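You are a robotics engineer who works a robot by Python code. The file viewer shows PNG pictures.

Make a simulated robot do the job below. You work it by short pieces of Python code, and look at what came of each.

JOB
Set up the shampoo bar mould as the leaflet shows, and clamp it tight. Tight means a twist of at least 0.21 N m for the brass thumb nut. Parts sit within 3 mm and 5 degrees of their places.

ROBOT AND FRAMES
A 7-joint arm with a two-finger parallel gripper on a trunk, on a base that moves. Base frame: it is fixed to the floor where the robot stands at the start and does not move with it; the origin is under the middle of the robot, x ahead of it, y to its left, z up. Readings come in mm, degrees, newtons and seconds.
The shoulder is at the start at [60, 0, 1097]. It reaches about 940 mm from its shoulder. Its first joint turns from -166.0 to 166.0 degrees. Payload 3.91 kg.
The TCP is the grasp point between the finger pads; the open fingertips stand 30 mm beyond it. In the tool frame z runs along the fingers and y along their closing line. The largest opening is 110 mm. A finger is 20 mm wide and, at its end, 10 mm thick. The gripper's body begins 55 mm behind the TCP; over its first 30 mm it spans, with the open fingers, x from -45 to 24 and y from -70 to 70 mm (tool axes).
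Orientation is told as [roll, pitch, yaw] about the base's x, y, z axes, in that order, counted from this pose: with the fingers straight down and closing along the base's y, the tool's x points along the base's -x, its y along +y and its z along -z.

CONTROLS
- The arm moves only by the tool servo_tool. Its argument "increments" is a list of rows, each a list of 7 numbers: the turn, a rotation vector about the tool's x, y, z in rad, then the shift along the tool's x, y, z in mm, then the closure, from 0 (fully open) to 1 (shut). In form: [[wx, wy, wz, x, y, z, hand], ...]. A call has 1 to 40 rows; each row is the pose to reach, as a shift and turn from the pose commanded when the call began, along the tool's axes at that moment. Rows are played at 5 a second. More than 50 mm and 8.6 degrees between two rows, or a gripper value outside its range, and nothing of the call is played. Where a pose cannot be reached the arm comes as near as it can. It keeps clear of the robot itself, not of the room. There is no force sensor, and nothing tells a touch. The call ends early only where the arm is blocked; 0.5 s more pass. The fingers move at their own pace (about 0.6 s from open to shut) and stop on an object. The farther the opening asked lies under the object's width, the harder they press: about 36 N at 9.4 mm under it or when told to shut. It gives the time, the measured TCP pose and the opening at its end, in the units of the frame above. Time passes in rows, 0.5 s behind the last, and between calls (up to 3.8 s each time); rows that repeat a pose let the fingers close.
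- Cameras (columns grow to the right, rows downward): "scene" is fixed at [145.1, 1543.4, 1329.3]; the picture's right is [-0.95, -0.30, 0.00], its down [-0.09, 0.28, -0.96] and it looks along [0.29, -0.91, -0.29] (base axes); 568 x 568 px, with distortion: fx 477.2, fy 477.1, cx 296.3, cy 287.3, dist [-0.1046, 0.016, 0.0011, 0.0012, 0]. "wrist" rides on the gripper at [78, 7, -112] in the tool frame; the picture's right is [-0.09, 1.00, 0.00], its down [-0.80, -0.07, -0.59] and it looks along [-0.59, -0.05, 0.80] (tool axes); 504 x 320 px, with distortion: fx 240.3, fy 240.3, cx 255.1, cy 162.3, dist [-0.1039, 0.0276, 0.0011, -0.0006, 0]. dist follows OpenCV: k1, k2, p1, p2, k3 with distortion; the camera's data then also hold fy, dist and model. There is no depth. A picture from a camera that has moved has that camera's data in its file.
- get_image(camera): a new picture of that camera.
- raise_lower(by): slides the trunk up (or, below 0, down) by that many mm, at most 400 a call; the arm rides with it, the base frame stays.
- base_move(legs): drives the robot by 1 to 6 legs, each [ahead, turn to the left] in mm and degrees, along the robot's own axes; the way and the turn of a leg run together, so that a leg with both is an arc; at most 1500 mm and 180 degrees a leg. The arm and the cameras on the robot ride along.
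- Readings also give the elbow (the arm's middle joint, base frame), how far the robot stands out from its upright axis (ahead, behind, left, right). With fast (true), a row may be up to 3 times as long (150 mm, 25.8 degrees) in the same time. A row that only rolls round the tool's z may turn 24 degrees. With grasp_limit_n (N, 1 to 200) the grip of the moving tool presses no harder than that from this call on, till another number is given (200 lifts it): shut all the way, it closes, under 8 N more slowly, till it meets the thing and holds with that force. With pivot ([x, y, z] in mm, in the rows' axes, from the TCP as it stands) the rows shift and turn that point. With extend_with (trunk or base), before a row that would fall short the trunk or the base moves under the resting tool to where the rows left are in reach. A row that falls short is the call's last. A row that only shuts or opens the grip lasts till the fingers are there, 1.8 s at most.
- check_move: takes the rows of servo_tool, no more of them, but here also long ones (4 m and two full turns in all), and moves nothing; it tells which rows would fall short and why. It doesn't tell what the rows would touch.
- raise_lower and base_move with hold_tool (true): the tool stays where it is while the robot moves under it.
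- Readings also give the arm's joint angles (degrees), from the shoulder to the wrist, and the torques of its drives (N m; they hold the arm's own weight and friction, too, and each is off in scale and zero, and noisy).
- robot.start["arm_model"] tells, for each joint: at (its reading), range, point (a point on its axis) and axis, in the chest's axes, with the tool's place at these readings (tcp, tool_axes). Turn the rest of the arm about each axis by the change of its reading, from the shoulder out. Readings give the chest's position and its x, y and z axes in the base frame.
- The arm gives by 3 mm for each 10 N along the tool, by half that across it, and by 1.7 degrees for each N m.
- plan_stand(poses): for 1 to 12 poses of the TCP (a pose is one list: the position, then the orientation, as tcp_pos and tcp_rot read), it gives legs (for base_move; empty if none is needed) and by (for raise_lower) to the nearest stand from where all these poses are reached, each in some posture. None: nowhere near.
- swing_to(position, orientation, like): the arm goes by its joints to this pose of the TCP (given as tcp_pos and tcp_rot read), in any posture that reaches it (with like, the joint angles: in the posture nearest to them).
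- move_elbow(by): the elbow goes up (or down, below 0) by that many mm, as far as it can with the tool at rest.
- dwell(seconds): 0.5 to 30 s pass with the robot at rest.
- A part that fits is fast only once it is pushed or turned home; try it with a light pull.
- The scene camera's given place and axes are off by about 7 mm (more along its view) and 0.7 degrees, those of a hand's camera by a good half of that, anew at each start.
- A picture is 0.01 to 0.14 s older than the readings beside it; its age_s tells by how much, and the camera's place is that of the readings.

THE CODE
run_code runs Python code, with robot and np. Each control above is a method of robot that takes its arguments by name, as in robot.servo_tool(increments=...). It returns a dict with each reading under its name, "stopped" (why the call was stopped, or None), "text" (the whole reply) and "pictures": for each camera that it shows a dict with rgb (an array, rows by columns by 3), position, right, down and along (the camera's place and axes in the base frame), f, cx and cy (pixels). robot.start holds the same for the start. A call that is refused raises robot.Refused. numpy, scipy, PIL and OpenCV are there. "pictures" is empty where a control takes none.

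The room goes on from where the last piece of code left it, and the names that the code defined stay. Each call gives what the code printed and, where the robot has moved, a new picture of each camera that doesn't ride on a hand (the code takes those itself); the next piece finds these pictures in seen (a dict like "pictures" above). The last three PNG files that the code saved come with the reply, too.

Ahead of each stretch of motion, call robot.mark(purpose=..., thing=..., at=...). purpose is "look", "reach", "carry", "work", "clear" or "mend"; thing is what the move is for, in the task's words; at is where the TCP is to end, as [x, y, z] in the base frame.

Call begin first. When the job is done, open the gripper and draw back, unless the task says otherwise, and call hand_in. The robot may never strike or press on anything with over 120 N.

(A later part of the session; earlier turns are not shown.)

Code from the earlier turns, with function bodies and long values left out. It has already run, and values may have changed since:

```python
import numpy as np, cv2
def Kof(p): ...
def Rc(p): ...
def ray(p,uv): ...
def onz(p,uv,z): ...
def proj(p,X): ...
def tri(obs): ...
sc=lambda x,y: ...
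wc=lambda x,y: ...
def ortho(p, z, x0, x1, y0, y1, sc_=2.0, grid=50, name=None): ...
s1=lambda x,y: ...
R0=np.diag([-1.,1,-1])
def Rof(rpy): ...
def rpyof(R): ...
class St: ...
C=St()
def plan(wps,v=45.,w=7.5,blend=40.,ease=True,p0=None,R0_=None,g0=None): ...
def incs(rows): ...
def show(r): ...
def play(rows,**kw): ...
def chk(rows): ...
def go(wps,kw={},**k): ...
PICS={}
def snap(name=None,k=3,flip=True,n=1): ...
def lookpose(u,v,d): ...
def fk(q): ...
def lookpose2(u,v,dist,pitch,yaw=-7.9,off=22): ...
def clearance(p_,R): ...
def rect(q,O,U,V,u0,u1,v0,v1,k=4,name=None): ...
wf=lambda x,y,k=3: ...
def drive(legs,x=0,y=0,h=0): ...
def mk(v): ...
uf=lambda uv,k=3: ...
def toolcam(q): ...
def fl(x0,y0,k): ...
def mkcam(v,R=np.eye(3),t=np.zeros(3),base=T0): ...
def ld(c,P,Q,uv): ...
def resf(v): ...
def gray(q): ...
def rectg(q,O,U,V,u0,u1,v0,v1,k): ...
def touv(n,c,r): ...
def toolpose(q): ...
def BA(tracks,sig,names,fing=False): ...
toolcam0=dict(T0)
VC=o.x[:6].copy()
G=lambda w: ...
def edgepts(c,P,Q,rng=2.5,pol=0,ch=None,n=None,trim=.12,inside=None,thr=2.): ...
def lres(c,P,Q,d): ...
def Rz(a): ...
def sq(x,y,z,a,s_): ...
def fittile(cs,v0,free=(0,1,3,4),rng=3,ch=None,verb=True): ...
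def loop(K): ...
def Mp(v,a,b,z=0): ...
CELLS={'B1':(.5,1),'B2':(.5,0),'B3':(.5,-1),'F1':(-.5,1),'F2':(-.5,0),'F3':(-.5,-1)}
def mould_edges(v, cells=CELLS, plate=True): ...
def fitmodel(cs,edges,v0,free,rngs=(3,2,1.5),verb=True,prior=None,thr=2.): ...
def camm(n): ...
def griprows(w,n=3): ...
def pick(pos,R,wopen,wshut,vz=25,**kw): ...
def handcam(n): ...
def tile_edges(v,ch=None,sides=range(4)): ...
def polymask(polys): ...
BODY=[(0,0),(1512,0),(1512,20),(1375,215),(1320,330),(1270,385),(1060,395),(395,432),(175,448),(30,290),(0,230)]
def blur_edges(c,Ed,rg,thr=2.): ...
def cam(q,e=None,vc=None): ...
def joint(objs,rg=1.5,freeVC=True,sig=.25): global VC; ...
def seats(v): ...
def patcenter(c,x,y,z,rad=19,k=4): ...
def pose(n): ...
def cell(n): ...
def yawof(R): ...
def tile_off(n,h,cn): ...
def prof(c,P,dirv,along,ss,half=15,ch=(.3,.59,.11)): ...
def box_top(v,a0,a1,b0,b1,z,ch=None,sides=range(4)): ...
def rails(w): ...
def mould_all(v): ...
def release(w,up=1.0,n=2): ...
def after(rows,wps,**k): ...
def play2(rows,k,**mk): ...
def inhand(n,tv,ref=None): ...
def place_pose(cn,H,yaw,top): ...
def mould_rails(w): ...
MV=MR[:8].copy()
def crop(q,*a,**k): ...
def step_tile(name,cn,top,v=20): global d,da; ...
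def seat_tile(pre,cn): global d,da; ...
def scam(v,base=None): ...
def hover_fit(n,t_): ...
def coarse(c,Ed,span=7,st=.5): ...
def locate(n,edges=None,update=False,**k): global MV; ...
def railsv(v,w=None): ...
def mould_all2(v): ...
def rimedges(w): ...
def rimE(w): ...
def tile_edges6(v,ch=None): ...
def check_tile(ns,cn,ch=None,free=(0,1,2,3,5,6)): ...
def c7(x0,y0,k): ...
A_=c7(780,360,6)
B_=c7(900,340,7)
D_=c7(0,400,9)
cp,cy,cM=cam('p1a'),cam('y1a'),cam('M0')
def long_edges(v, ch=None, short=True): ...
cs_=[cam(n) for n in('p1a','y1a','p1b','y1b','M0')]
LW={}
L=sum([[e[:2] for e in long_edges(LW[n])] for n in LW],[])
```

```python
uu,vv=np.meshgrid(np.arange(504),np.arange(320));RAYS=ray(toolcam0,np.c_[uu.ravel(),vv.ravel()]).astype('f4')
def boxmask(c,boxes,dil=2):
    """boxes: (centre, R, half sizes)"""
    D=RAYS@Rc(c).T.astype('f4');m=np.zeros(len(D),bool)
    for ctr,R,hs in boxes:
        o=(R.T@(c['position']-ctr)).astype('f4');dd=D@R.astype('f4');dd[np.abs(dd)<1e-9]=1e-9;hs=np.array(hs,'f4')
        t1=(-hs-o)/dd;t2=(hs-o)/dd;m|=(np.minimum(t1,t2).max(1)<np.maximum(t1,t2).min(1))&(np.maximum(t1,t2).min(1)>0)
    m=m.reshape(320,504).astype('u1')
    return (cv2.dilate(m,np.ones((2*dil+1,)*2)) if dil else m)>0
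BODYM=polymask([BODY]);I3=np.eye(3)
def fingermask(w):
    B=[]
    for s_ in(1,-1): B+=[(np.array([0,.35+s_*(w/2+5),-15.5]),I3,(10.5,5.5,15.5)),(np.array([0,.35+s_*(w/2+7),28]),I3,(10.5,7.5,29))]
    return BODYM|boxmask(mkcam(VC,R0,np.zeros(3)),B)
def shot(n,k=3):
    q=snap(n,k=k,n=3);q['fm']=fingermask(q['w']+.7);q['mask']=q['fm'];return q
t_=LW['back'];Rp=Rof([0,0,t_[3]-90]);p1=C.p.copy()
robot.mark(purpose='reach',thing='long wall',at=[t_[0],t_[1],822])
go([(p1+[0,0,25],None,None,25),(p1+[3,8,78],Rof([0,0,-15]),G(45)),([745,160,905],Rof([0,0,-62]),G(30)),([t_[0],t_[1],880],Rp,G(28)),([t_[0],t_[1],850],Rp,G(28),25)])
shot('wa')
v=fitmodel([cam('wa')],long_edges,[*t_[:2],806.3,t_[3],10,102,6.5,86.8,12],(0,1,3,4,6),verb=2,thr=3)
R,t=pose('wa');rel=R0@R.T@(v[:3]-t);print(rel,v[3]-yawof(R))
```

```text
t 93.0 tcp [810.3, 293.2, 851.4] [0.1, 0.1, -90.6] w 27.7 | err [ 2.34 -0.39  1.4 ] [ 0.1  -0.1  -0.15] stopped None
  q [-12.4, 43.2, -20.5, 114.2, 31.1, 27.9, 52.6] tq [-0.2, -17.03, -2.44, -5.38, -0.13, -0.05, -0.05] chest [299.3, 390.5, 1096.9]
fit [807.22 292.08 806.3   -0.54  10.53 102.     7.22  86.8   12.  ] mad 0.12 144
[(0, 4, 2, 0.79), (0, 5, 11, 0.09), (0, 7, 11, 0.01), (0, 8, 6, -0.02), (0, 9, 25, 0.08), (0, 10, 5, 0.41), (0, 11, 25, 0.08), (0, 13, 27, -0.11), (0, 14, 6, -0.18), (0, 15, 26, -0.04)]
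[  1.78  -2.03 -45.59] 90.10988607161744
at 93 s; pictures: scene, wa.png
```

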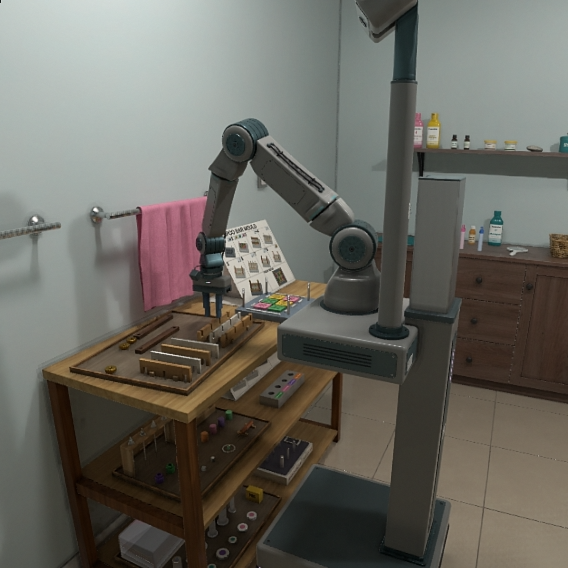

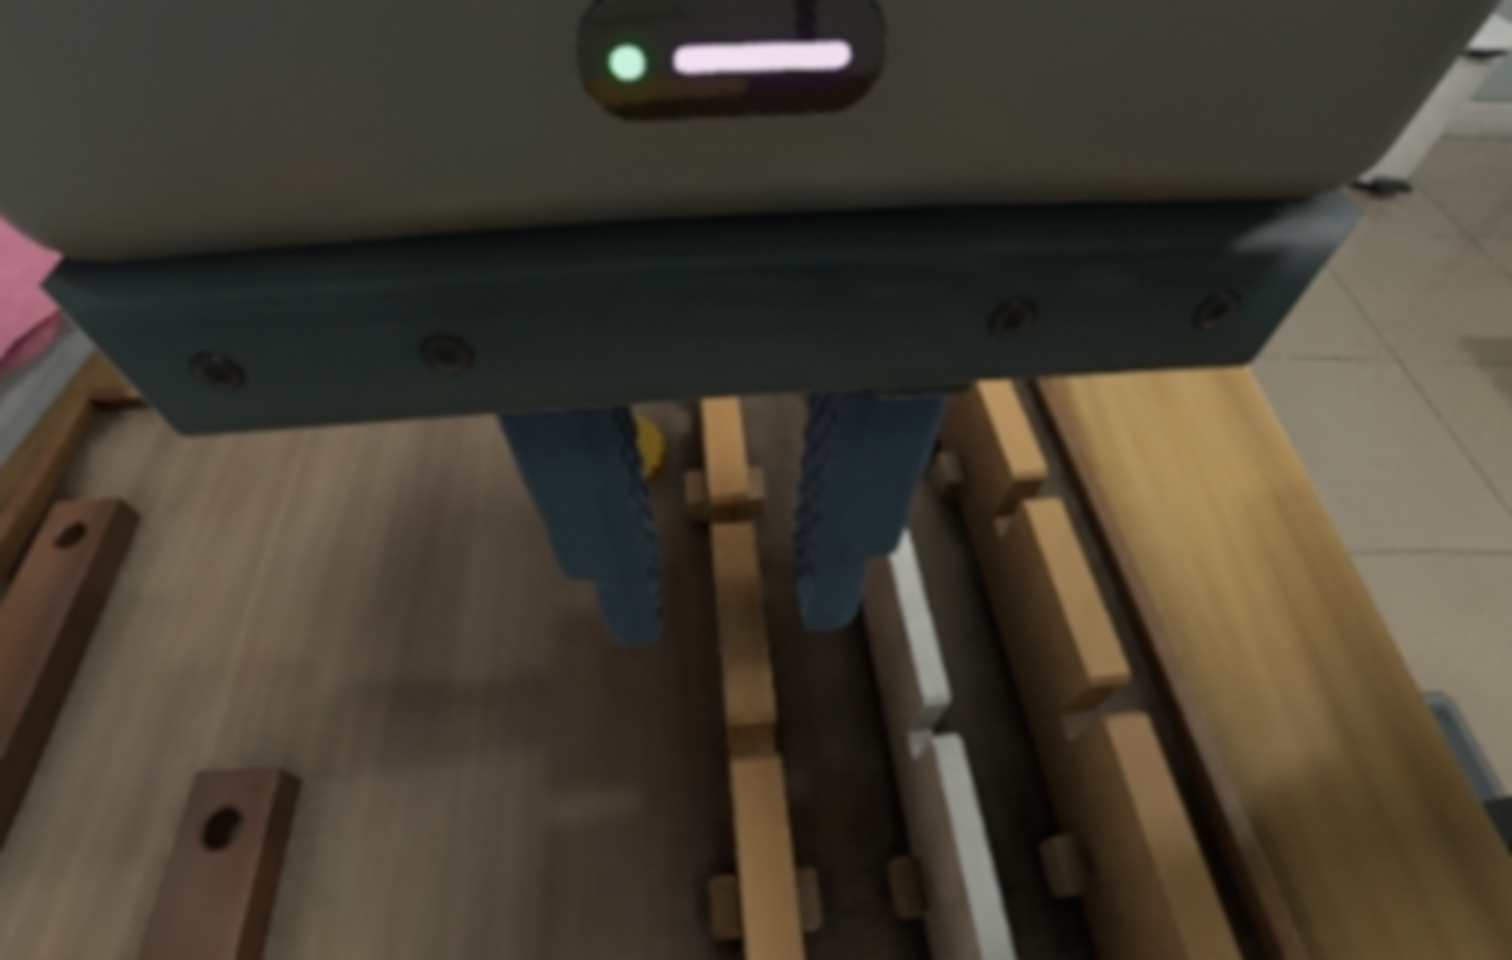

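```python
LW['back'][:4]=v[:4]
pick(C.p+R@R0@np.array([rel[0]*.7,(rel[1]-.35)*.8,rel[2]+15]),C.R,24,0,vz=15)
shot('wb')
def inhand_long(n,z,t=10.,x0=0):
    hc=handcam(n);hc['mask']=PICS[n]['fm']
    h=fitmodel([hc],long_edges,[x0,.35,z,90,t+.4,102,7,86.8,12],(0,1,3,4,6),verb=2,thr=3)
    return h
R,t=pose('wb');print('kin',R0@R.T@(v[:3]-t))
h=inhand_long('wb',806.3-t[2])
ss=np.arange(-36,-20.9,.5);print(ss)
print(prof(handcam('wb'),h[:3],[1,0,0],[0,1,0],ss,3).round(0))
ca=cam('wa');ey=Rz(v[3])[:,1];ex=Rz(v[3])[:,0]
print(prof(ca,v[:3],-ey,ex,ss,3).round(0));print(prof(ca,v[:3]-ey*57.08,-ey,ex,ss,3).round(0))
crop('wb',600,380,900,960,7,'c.png',[e[:2] for e in long_edges(h)],c=handcam('wb'),gam=.7);
```

```text
t 94.7 tcp [806.1, 293.0, 819.2] [0.0, 0.1, -90.6] w 9.1 | err [ 0.    0.61 -0.2 ] [ 0.1  -0.   -0.15] stopped None
  q [-10.2, 46.9, -17.6, 114.0, 33.1, 24.0, 50.7] tq [0.88, -18.53, -2.12, -4.46, -0.05, 0.09, -0.1] chest [299.4, 390.5, 1096.9]
kin [  2.86   1.79 -12.47]
fit [  0.82   0.33 -12.48  90.03  10.17 102.     6.09  86.8   12.  ] mad 0.09 84
[(0, 4, 4, 0.03), (0, 10, 5, -0.24), (0, 13, 35, -0.0), (0, 14, 6, 0.96), (0, 15, 34, 0.03)]
[-36.  -35.5 -35.  -34.5 -34.  -33.5 -33.  -32.5 -32.  -31.5 -31.  -30.5 -30.  -29.5 -29.  -28.5 -28.  -27.5 -27.  -26.5 -26.  -25.5 -25.  -24.5 -24.  -23.5
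 -23.  -22.5 -22.  -21.5 -21. ]
[83. 83. 83. 82. 82. 82. 82. 81. 76. 66. 53. 41. 39. 40. 39. 37. 35. 36. 36. 38. 38. 39. 40. 46. 54. 60. 62. 64. 67. 70. 70.]
[86. 86. 85. 85. 85. 84. 81. 73. 64. 56. 51. 48. 46. 46. 45. 43. 42. 41. 41. 41. 41. 44. 52. 62. 67. 70. 71. 73. 76. 77. 77.]
[ 78.  79.  79.  80.  80.  80.  77.  71.  59.  46.  34.  29.  28.  28.  27.  27.  28.  29.  31.  35.  41.  48.  54.  60.  66.  72.  80.  88.  95.  98. 100.]
at 95 s; pictures: scene, wb.png, c.png
```

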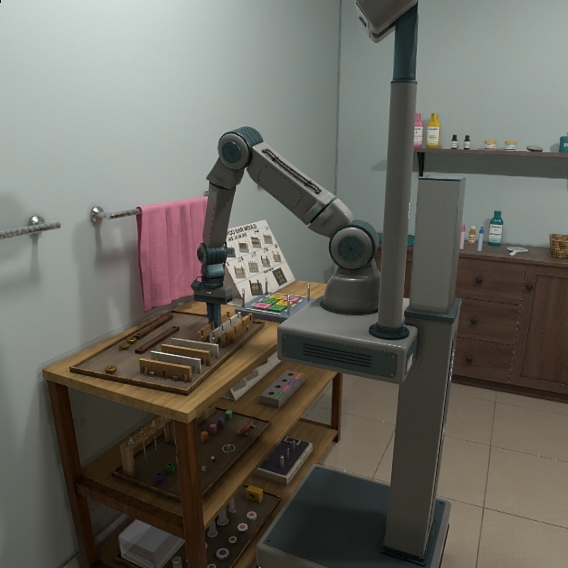

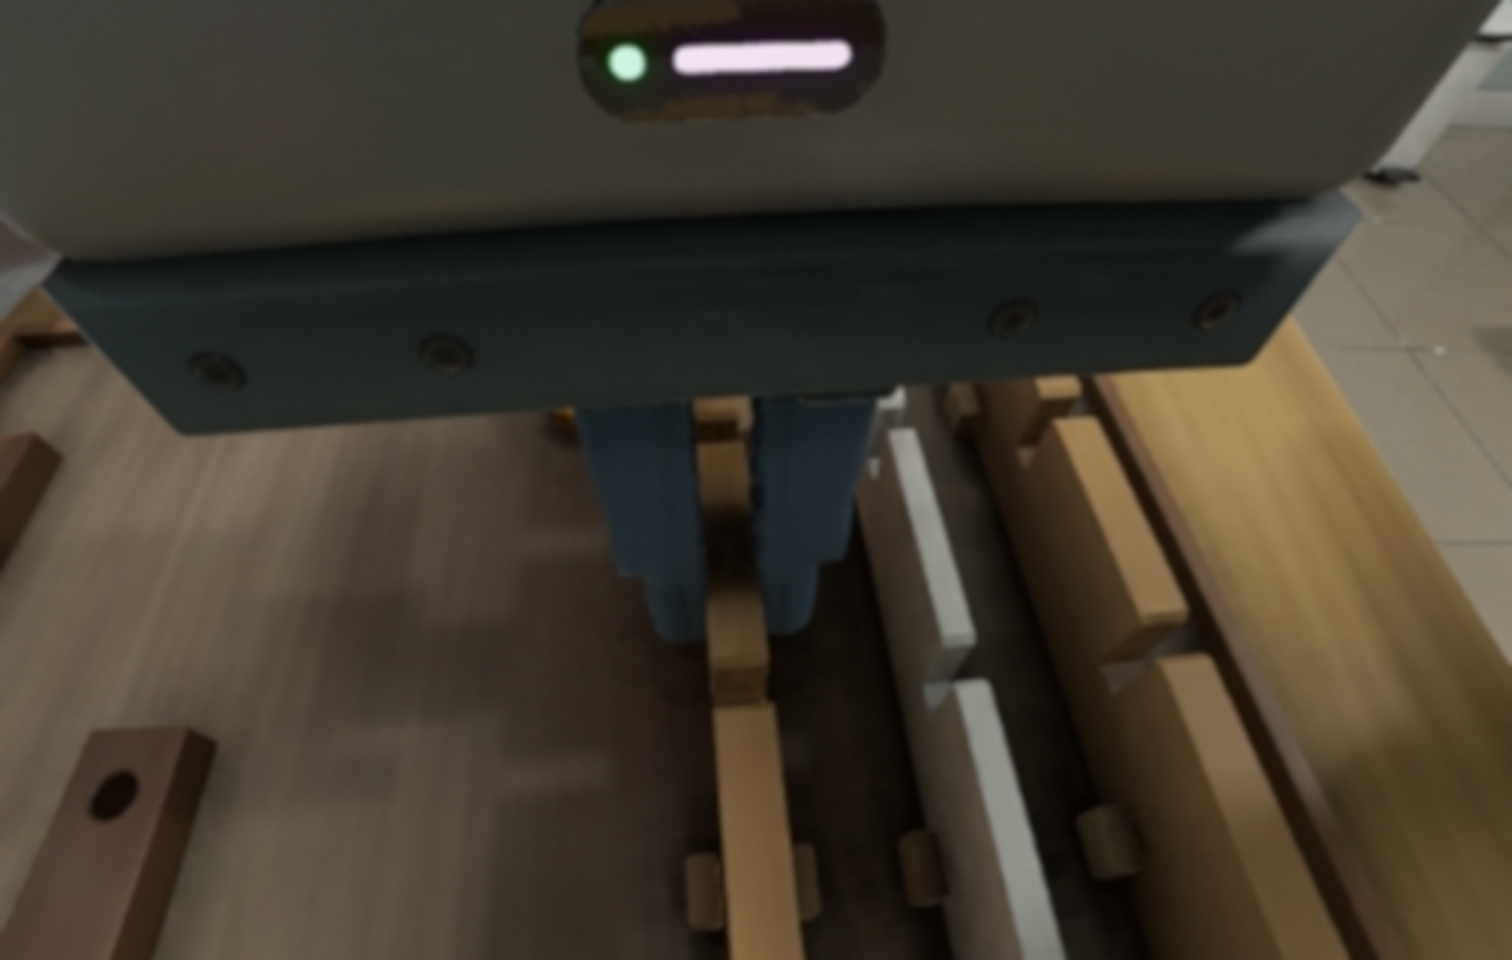

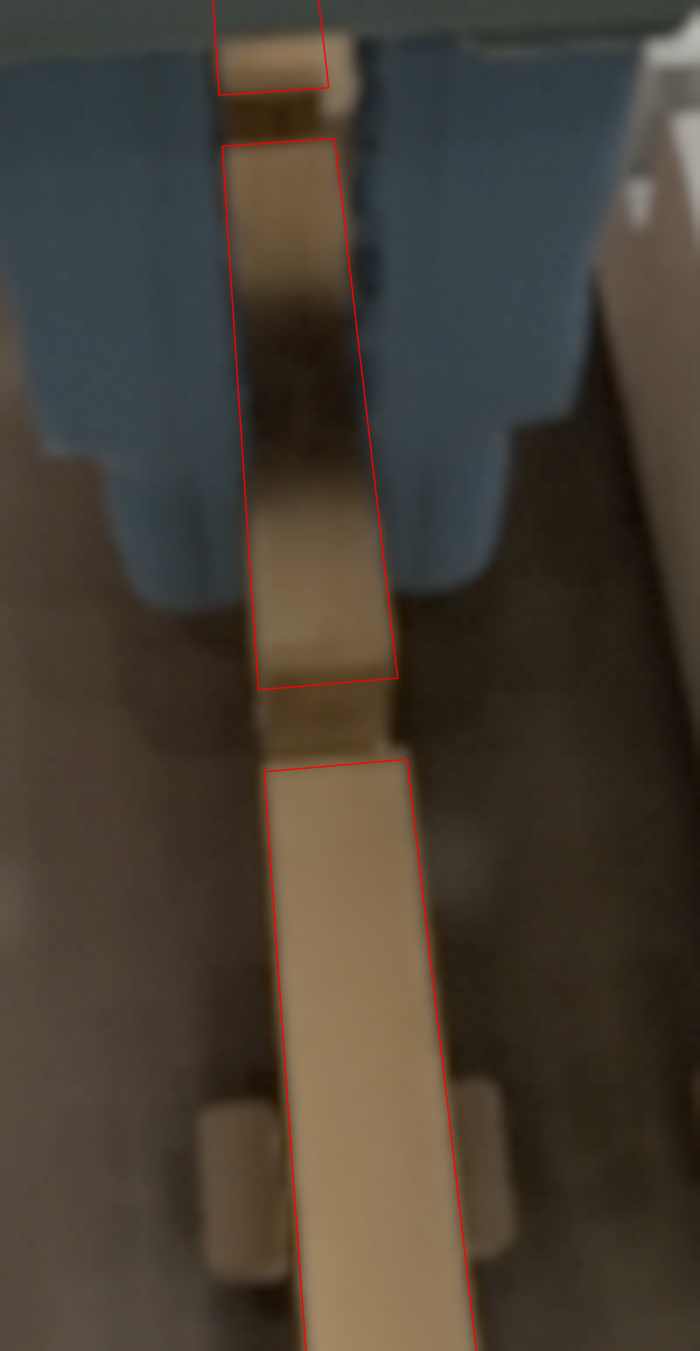

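```python
def long_edges2(v,ch=None,c_=1.7):
    t,hl,wi,so,wo=v[4:9];pi=28.54;E=[]
    segs=[(-hl,-so-wo/2),(-so+wo/2,-pi-wi/2),(-pi+wi/2,pi-wi/2),(pi+wi/2,so-wo/2),(so+wo/2,hl)]
    for k,(b0,b1) in enumerate(segs):
        E+=box_top(v,-t/2,t/2,b0+1,b1-1,0,ch,sides=(1,3))
        E+=box_top(v,-t/2,t/2,b0,b1,0 if k==4 else -c_,ch,sides=(0,))+box_top(v,-t/2,t/2,b0,b1,0 if k==0 else -c_,ch,sides=(2,))
    return E
def inhand_long(n,z,t=10.,x0=0,verb=2,wi=6.9):
    hc=handcam(n);hc['mask']=BODYM
    return fitmodel([hc],long_edges2,[x0,.35,z,90,t+.2,102,wi,86.8,10.9],(0,1,3,4),verb=verb,thr=3,rngs=(3,2,1.5))
HW=inhand_long('wb',-12.5,x0=2)
def obj_target(H,P,yaw):
    """hand pose that puts the held thing's frame (H: x,y,z,yaw in the hand) at P with that yaw"""
    R=Rof([0,0,yaw-H[3]]);return np.array(P)-R@R0@H[:3],R
p_,R=obj_target(HW,Mp(MV,60,0,40+13),MV[3]);print(p_,rpyof(R))
robot.mark(purpose='carry',thing='long wall',at=(p_-[0,0,13]).tolist())
go([(C.p+[0,0,25],None,None,20),(C.p+[0,-5,105],None,None),([p_[0]+4,p_[1]+25,926],R,None),(p_+[0,0,55],R,None),(p_,R,None,20)])
shot('wc');
```

```text
fit [  2.33   0.13 -12.5   89.81  10.16 102.     6.9   86.8   10.9 ] mad 0.12 122
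[(0, 6, 5, 0.55), (0, 8, 14, -0.3), (0, 9, 13, -0.12), (0, 10, 7, -0.03), (0, 11, 6, 0.15), (0, 12, 36, 0.01), (0, 13, 34, 0.07), (0, 15, 7, -0.1)]
[763.61  -6.04 846.45] [  0.     0.   -96.69]
t 98.0 tcp [763.9, -5.9, 847.0] [-0.1, -0.3, -96.5] w 9.1 | err [0.29 0.14 0.55] [-0.29  0.13  0.19] stopped None
  q [19.8, 53.7, -24.6, 91.9, 30.2, 41.0, 30.7] tq [0.74, -22.61, -3.12, -5.96, -0.02, -0.11, -0.11] chest [299.1, 390.3, 1097.5]
at 98 s; pictures: scene, wc.png
```

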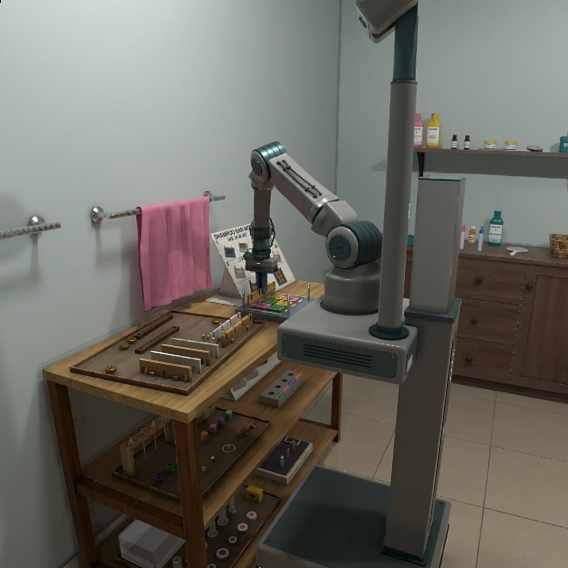

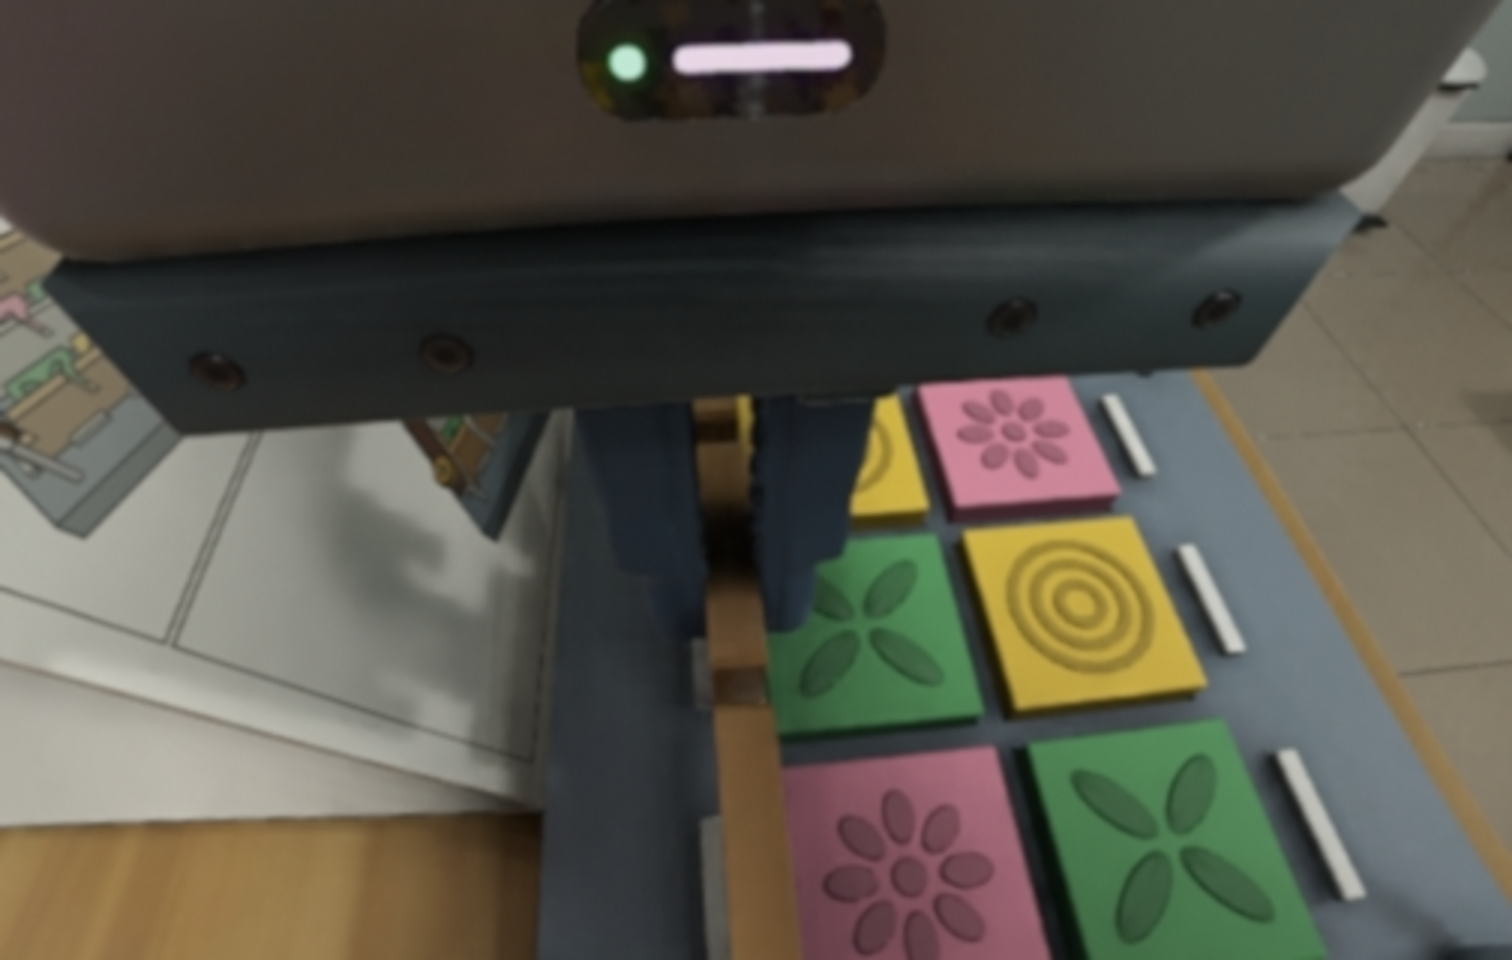

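```python
TOFF={n:np.zeros(3) for n in CELLS};TOFF['F1']=np.array([-.24,.24,0]);TOFF['F3']=np.array([-.42,-.38,.4]);TOFF['F2']=np.array([-.2,0,.2])
def tiles_model(v):
    E=[]
    for n,(i,j) in CELLS.items():
        o=TOFF[n];E+=tile_edges(np.r_[Mp(v,i*v[4]+o[0],j*v[4]+o[1],7.85),v[3]+o[2],49.5])
    return E
def mould3(v): return mould_edges(v,[])+railsv(v)+tiles_model(v)
STUD={'BL':(87,87),'BR':(87,-87),'FL':(-87,87),'FR':(-87,-87)}
PLACED=[]   # boxes in the mould's frame: (centre, half sizes)
def mboxes(): return [(Mp(MV,*c_),Rz(MV[3]),hs) for c_,hs in PLACED]+[(Mp(MV,a,b,38),Rz(MV[3]),(5,5,38)) for a,b in STUD.values()]
def setmask(n,held=None):
    q=PICS[n];m=q['fm']|boxmask(cam(n),mboxes(),3)
    if held is not None: m=m|boxmask(handcam(n),held,3)
    q['mask']=m
def held_long(h,t=10): return [(h[:3]-[0,0,20],Rz(h[3]),(t/2,102,20))]
def obj_off(n,H,tgt):
    R,t=pose(n);P=t+R@R0@H[:3];m=Rz(-MV[3])@(P-MV[:3]);da=(yawof(R)+H[3]-MV[3]-tgt[3]+90)%180-90
    up=Rz(-MV[3])@R@R0@[0,0,1]
    print('thing in mould axes',m,'yaw',round(da,2),'lean',np.degrees(up[:2]));return m-np.array(tgt[:3]),da
setmask('wc',held_long(HW));locate('wc',mould3)
h2=inhand_long('wc',HW[2],x0=HW[0])
d,da=obj_off('wc',HW,(59.1,0,40,0))
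for cn in CELLS:
    if cn!='B3': check_tile(['wc'],cn,None,(0,1,2,3))
crop('wc',500,360,1512,960,4,'c.png',[e[:2] for e in mould3(MV)],gam=.7);
```

```text
wc coarse 17.0 -1.0 1.0 e [ 0.74 -0.46 -0.37  0.02 -0.03 -0.04] true-cmd [0.41 0.62 0.45]
fit [  2.38   0.21 -12.5   90.02   9.87 102.     6.9   86.8   10.9 ] mad 0.2 97
[(0, 6, 3, 0.5), (0, 8, 14, 0.03), (0, 9, 13, 0.1), (0, 10, 7, 0.05), (0, 11, 5, 0.16), (0, 12, 18, -0.04), (0, 13, 32, -0.03), (0, 15, 5, 0.06)]
thing in mould axes [60.32  0.6  53.46] yaw 0.12 lean [0.09 0.29]
B1 offset [ -9.41  -6.12 -16.58] yaw 0.06 tilt [0. 0.]
B2 offset [-0.31  0.01  7.74] yaw -0.26 tilt [0. 0.]
F1 offset [-0.55  0.26  7.18] yaw 0.01 tilt [0. 0.]
F2 offset [ 0.23 -0.01  8.36] yaw 0.24 tilt [0. 0.]
F3 offset [-0.07  0.13  8.46] yaw 0.25 tilt [0. 0.]
at 98 s; pictures: c.png
```

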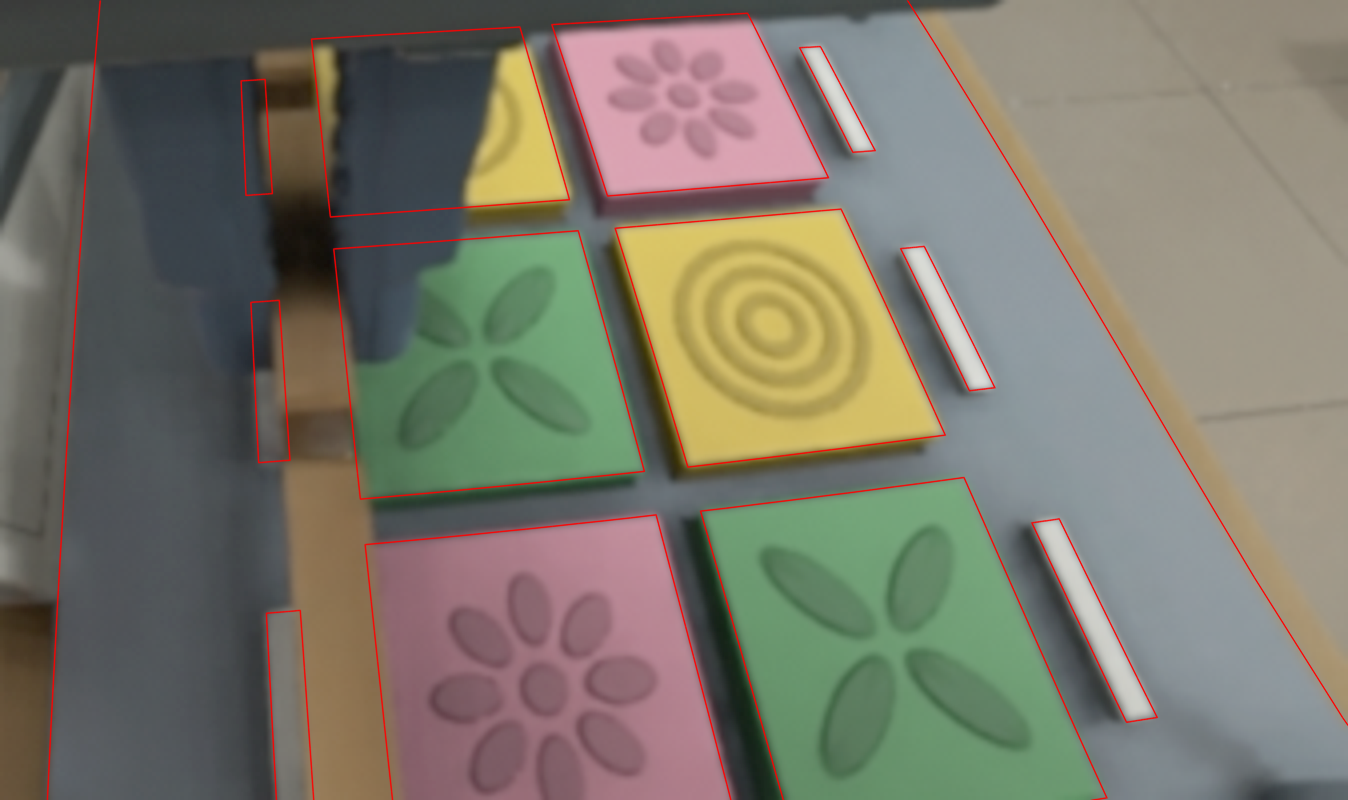

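```python
HW[1]=.2;HW[3]=89.92
def step_obj(name,H,tgt,top,held,gain=.8,v=12,ga=.5,level=None):
    """correct by the last measured offset, go to that height, measure again"""
    global d,da
    dd=Rz(MV[3])@np.array([d[0]*gain,d[1]*gain,d[2]+tgt[2]-top])
    Rn=Rz(-da*ga)@C.R
    if level is not None: Rn=level@Rn
    pn=C.p-dd+(C.R-Rn)@R0@H[:3]
    go([(pn,Rn,None,v)])
    shot(name);setmask(name,held);locate(name,mould3);d,da=obj_off(name,H,tgt)
d,da=obj_off('wc',HW,(59.5,0,40,0))
step_obj('wd',HW,(59.5,0,40,0),46.3,held_long(HW))
```

```text
thing in mould axes [60.39  0.6  53.46] yaw 0.22 lean [0.09 0.29]
t 99.1 tcp [765.2, -6.2, 840.2] [-0.2, 0.1, -96.8] w 9.1 | err [2.35 0.23 0.92] [ 0.12  0.19 -0.  ] stopped None
  q [20.1, 54.5, -24.3, 91.4, 30.5, 41.0, 30.8] tq [-0.01, -21.97, -3.46, -6.01, -0.02, -0.05, -0.16] chest [298.9, 390.3, 1097.5]
wd coarse 17.1 0.0 1.0 e [-0.07 -0.64  0.02 -0.01 -0.02 -0.07] true-cmd [1.18 0.63 1.29]
thing in mould axes [60.41  0.31 47.12] yaw -0.15 lean [ 0.19 -0.09]
at 99 s; pictures: scene, wd.png
```

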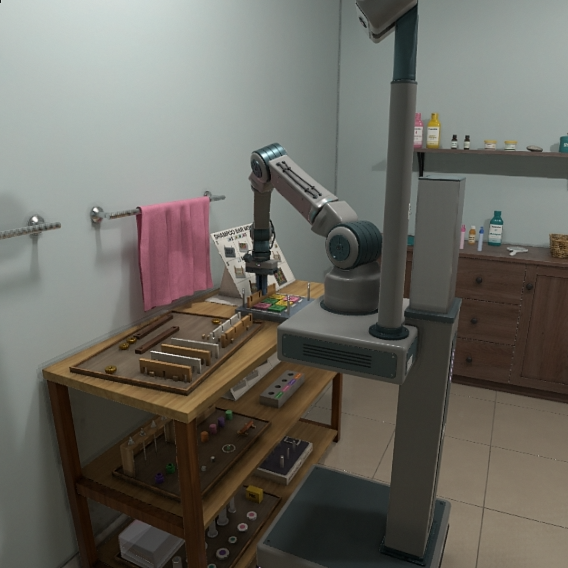

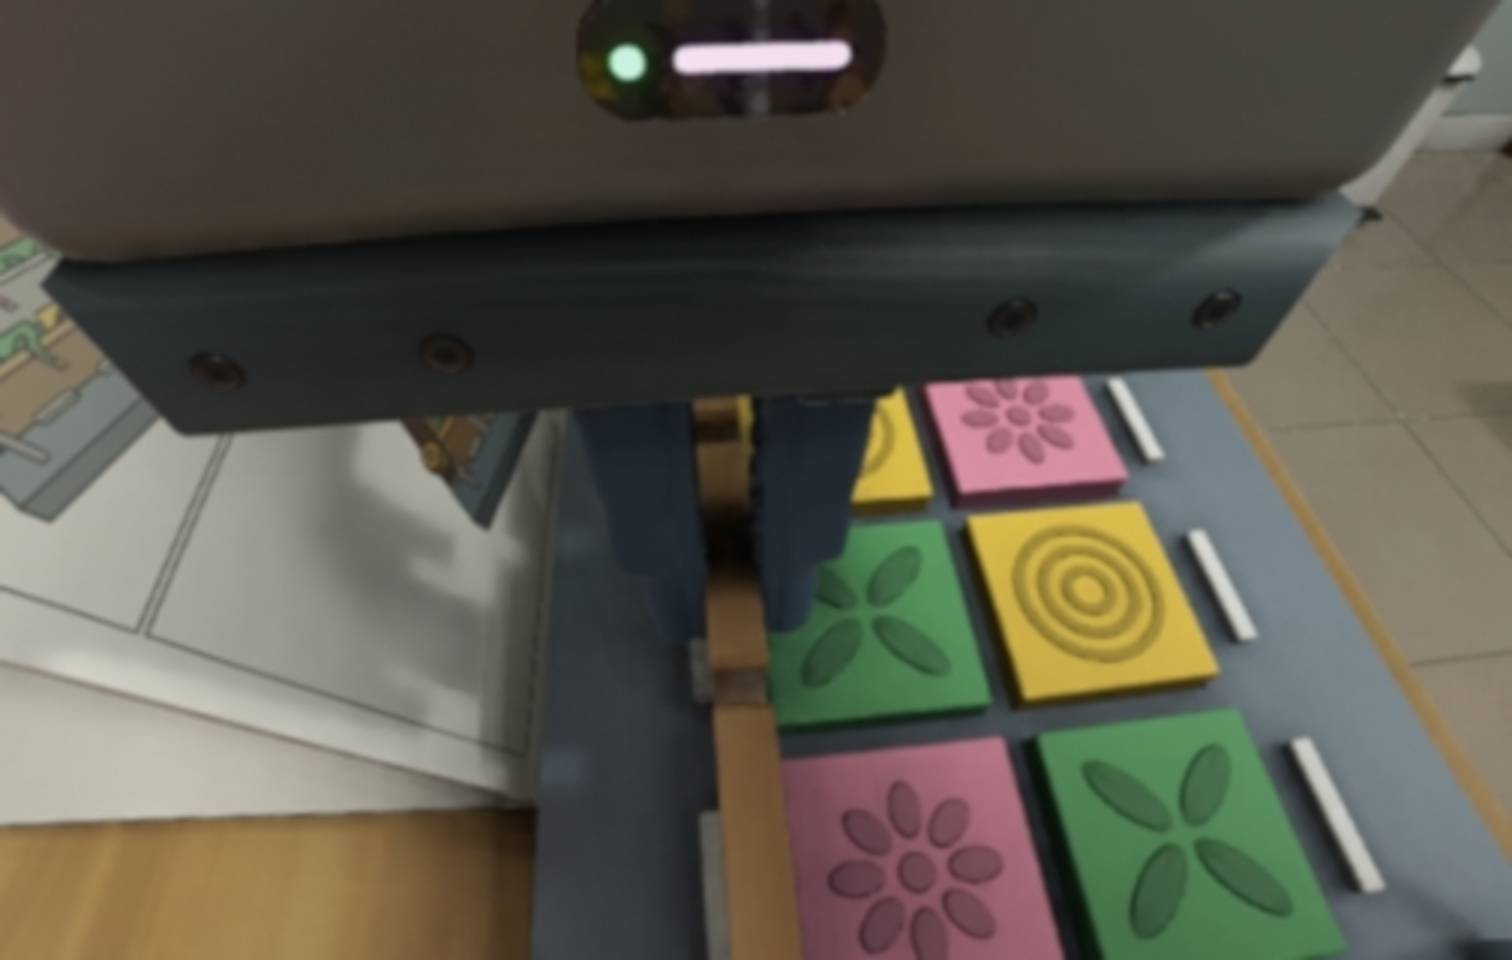

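```python
def measure(name,H,tgt,held):
    global d,da
    shot(name);setmask(name,held);locate(name,mould3);d,da=obj_off(name,H,tgt)
Mx=Rz(MV[3])
p1=C.p+Mx@[-1.7,-.2,-1];p2=p1+[0,0,-6.7]
play([(p1,C.R,C.g),(p1,C.R,C.g),((p1+p2)/2,C.R,C.g),(p2,C.R,C.g)])
measure('we',HW,(59,0,40,0),held_long(HW));inhand_long('we',HW[2],x0=HW[0]);
```

```text
t 100.1 tcp [762.0, -5.6, 834.3] [-0.1, 0.1, -96.8] w 9.1 | err [0.86 0.82 2.72] [ 0.11  0.09 -0.  ] stopped None
  q [20.5, 55.0, -23.9, 91.7, 30.8, 40.2, 30.3] tq [1.02, -18.52, -3.0, -3.95, -0.28, -0.27, -0.15] chest [298.8, 390.5, 1097.6]
we coarse 17.2 -0.5 1.0 e [ 0.56 -0.83 -0.15  0.01 -0.01 -0.06] true-cmd [0.49 0.66 3.01]
thing in mould axes [58.04  0.04 41.14] yaw -0.07 lean [ 0.12 -0.04]
fit [  2.4    0.27 -12.5   89.96   9.95 102.     6.9   86.8   10.9 ] mad 0.17 113
[(0, 6, 2, 0.67), (0, 8, 15, -0.01), (0, 9, 13, -0.07), (0, 10, 7, -0.17), (0, 11, 5, 0.01), (0, 12, 30, 0.03), (0, 13, 35, -0.01), (0, 15, 6, -0.26)]
at 100 s; pictures: scene, we.png
```

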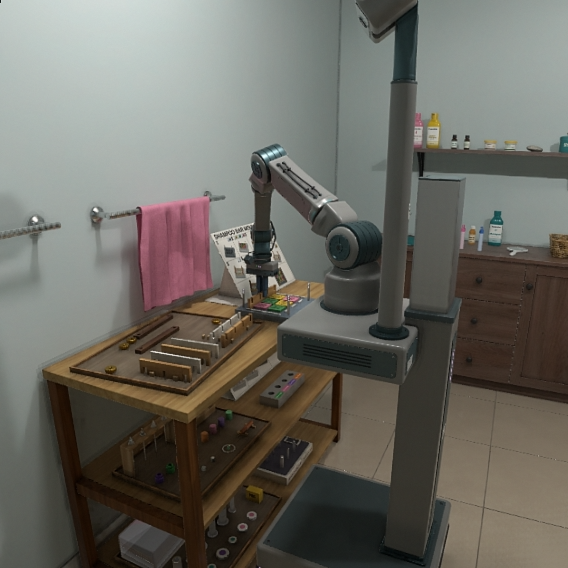

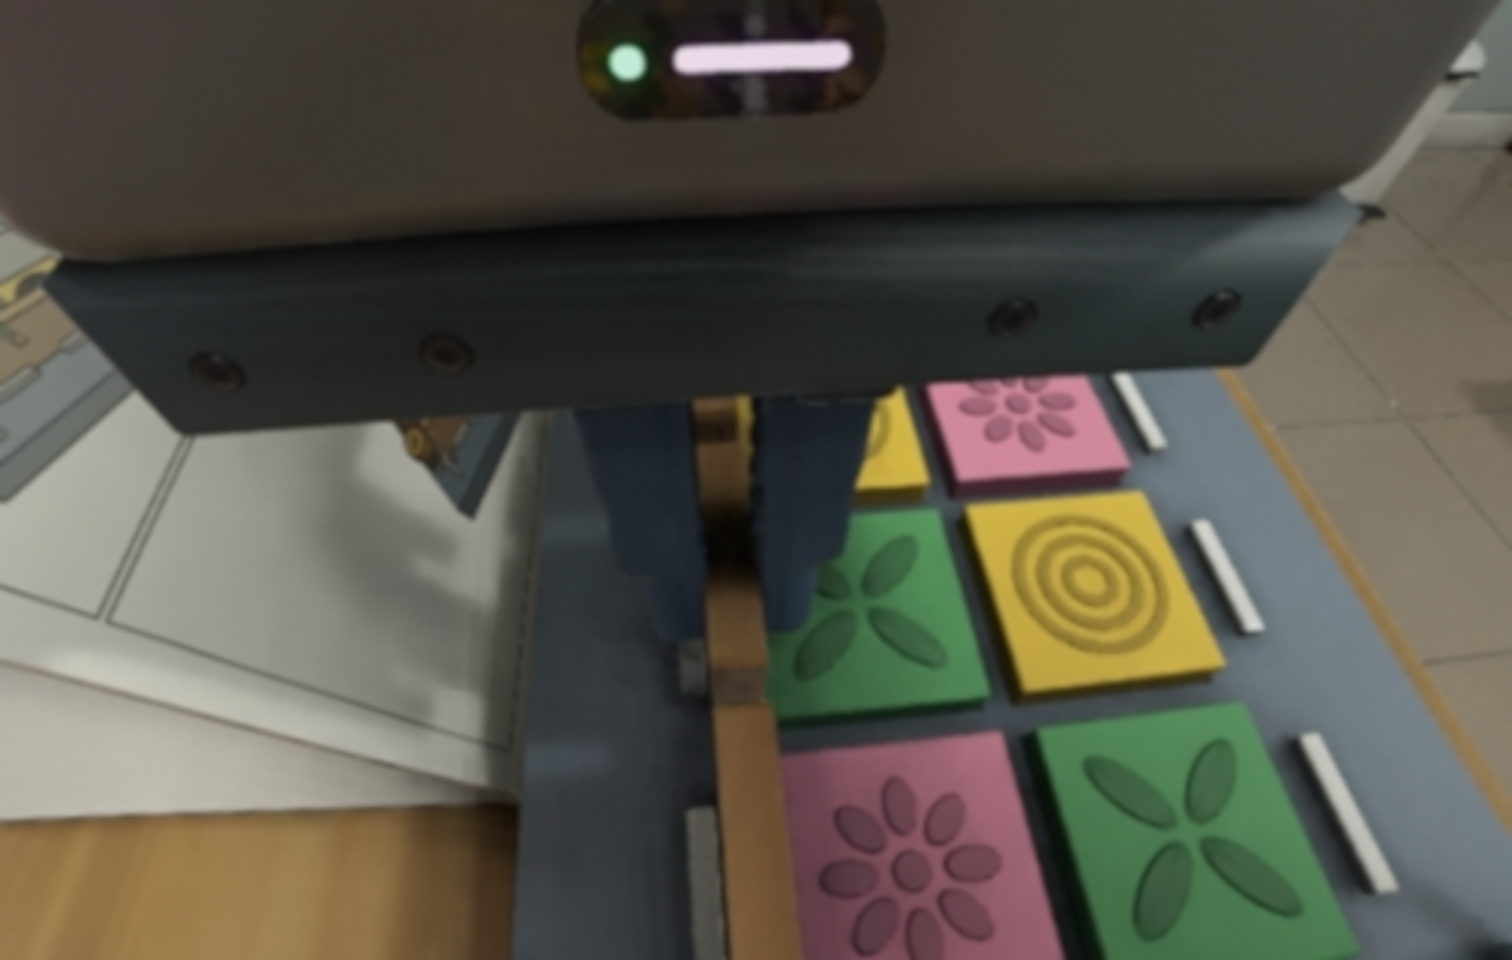

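```python
robot.mark(purpose='clear',thing='long wall',at=(C.p+[0,0,70]).tolist())
p1=C.p+Mx@[.8,0,1.4]
rows=[(p1,C.R,C.g)]*2+[(p1,C.R,G(24))]*2
t_=LW['front'];Rp=Rof([0,0,t_[3]-90])
rows=after(rows,[(p1+[0,0,30],None,None,25),(p1+[-3,12,68],None,None),([735,200,900],Rp,G(26)),([t_[0],t_[1],880],Rp,None),([t_[0],t_[1],850],Rp,None,25)])
robot.mark(purpose='reach',thing='long wall',at=[t_[0],t_[1],820])
play(rows)
PLACED.append(((59,0,20),(5,102,20)))
def hover_long(n,t_,t=10.):
    shot(n)
    v=fitmodel([cam(n)],long_edges2,[*t_[:2],806.3,t_[3],t+.2,102,6.9,86.8,10.9],(0,1,3,4),verb=2,thr=3,rngs=(4,3,2,1.5))
    R,tt=pose(n);rel=R0@R.T@(v[:3]-tt);da=v[3]-yawof(R)-90;print(rel,da);return v,rel,da,R
v,rel,da,R=hover_long('wf',t_)
```

```text
t 104.0 tcp [725.7, 293.3, 851.4] [-0.2, 0.1, -90.4] w 25.8 | err [-1.62 -0.28  1.4 ] [0.1  0.2  0.14] stopped None
  q [-8.4, 36.8, -17.1, 129.5, 34.8, 18.1, 44.4] tq [0.88, -15.64, -1.53, -4.13, -0.1, 0.2, -0.16] chest [298.9, 390.4, 1097.6]
fit [726.07 293.3  806.3   -0.57  10.24 102.     6.9   86.8   10.9 ] mad 0.12 139
[(0, 4, 9, -0.02), (0, 5, 10, 0.01), (0, 6, 2, 0.33), (0, 8, 24, 0.11), (0, 9, 24, 0.01), (0, 10, 6, 0.15), (0, 11, 5, 0.42), (0, 12, 27, 0.02), (0, 13, 26, 0.0), (0, 15, 6, 0.23)]
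[  1.25   0.91 -45.15] -0.13424937477719823
at 104 s; pictures: scene, wf.png
```

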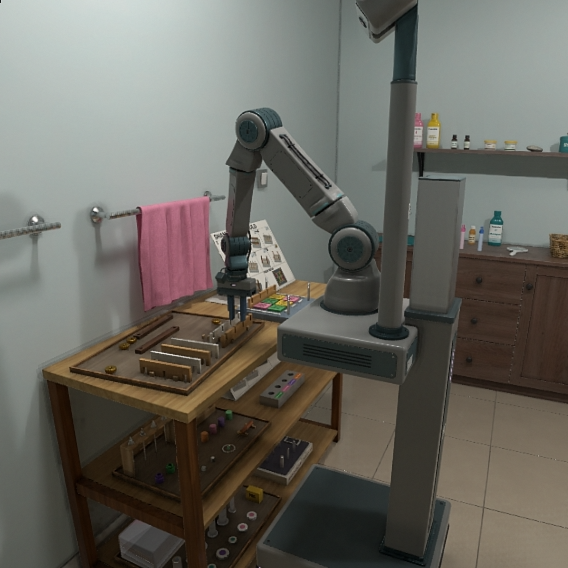

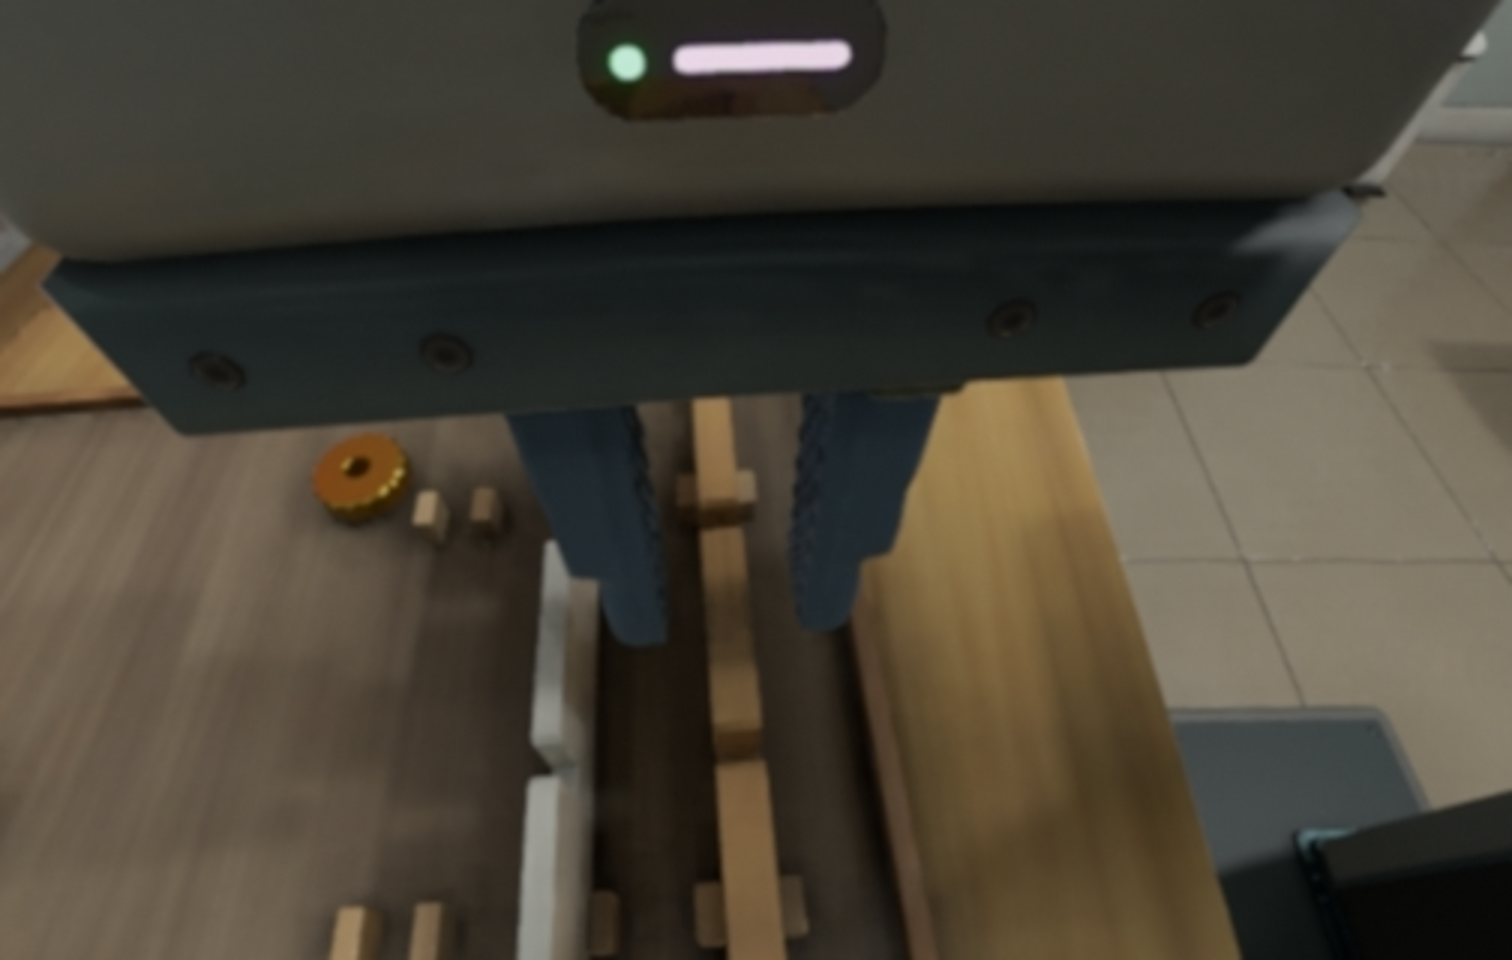

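```python
LW['front'][:4]=v[:4]
pick(C.p+R@R0@np.array([rel[0]*.7,(rel[1]-.25)*.8,rel[2]+15]),C.R,24,0,vz=15)
shot('wg');assert 8<C.last['grip_width']<11
R,t=pose('wg');print('kin',R0@R.T@(v[:3]-t))
HW=inhand_long('wg',806.3-t[2],x0=.5)
HW[1]=(HW[1]+.22)/2;HW[3]=(HW[3]+89.95)/2
p_,R=obj_target(HW,Mp(MV,-60,0,40+11),MV[3]);p_+=[-.3,-.5,-.5];print(p_,rpyof(R))
robot.mark(purpose='carry',thing='long wall',at=(p_-[0,0,11]).tolist())
rows=plan([(C.p+[0,0,25],None,None,20),(C.p+[0,-5,105],None,None),([p_[0]+4,p_[1]+25,926],R,None),(p_+[0,0,55],R,None),(p_,R,None,20)])
chk(rows);play(rows)
measure('wh',HW,(-59.5,0,40,0),held_long(HW));inhand_long('wh',HW[2],x0=HW[0]);
```

```text
t 105.9 tcp [727.2, 294.5, 820.2] [-0.3, 0.1, -90.4] w 9.0 | err [-0.58  1.76  0.35] [0.1  0.3  0.14] stopped None
  q [-4.6, 41.2, -12.6, 128.4, 37.1, 14.0, 42.1] tq [0.14, -16.51, -1.36, -3.55, -0.1, -0.02, -0.12] chest [298.9, 390.4, 1097.5]
kin [  1.59  -0.31 -13.89]
fit [  1.25   0.18 -13.88  89.7   10.05 102.     6.9   86.8   10.9 ] mad 0.13 120
[(0, 6, 5, 0.52), (0, 8, 14, -0.02), (0, 9, 15, -0.01), (0, 10, 7, -0.02), (0, 11, 5, 0.39), (0, 12, 34, 0.02), (0, 13, 33, 0.07), (0, 15, 7, -0.06)]
[643.97   6.76 845.33] [  0.    0.  -96.7]
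every row is in reach
t 109.2 tcp [641.7, 6.1, 845.1] [0.0, 0.1, -96.8] w 9.0 | err [-2.27 -0.66 -0.23] [ 0.1  -0.01 -0.1 ] stopped None
  q [27.8, 45.3, -22.8, 111.6, 33.9, 29.8, 15.0] tq [0.1, -18.95, -2.44, -4.98, 0.07, -0.04, -0.06] chest [298.9, 390.2, 1097.4]
wh coarse 17.0 -1.0 0.5 e [ 1.23 -0.15  0.11  0.01 -0.03 -0.05] true-cmd [-1.53  0.24 -0.08]
thing in mould axes [-61.78  -0.45  50.42] yaw -0.15 lean [-0.03 -0.1 ]
fit [  1.25   0.23 -13.88  89.83  10.3  102.     6.9   86.8   10.9 ] mad 0.2 121
[(0, 6, 5, 0.58), (0, 8, 15, -0.12), (0, 9, 14, -0.21), (0, 10, 7, 0.05), (0, 11, 6, 0.47), (0, 12, 34, 0.08), (0, 13, 33, 0.02), (0, 15, 7, -0.22)]
at 109 s; pictures: scene, wg.png, wh.png
```

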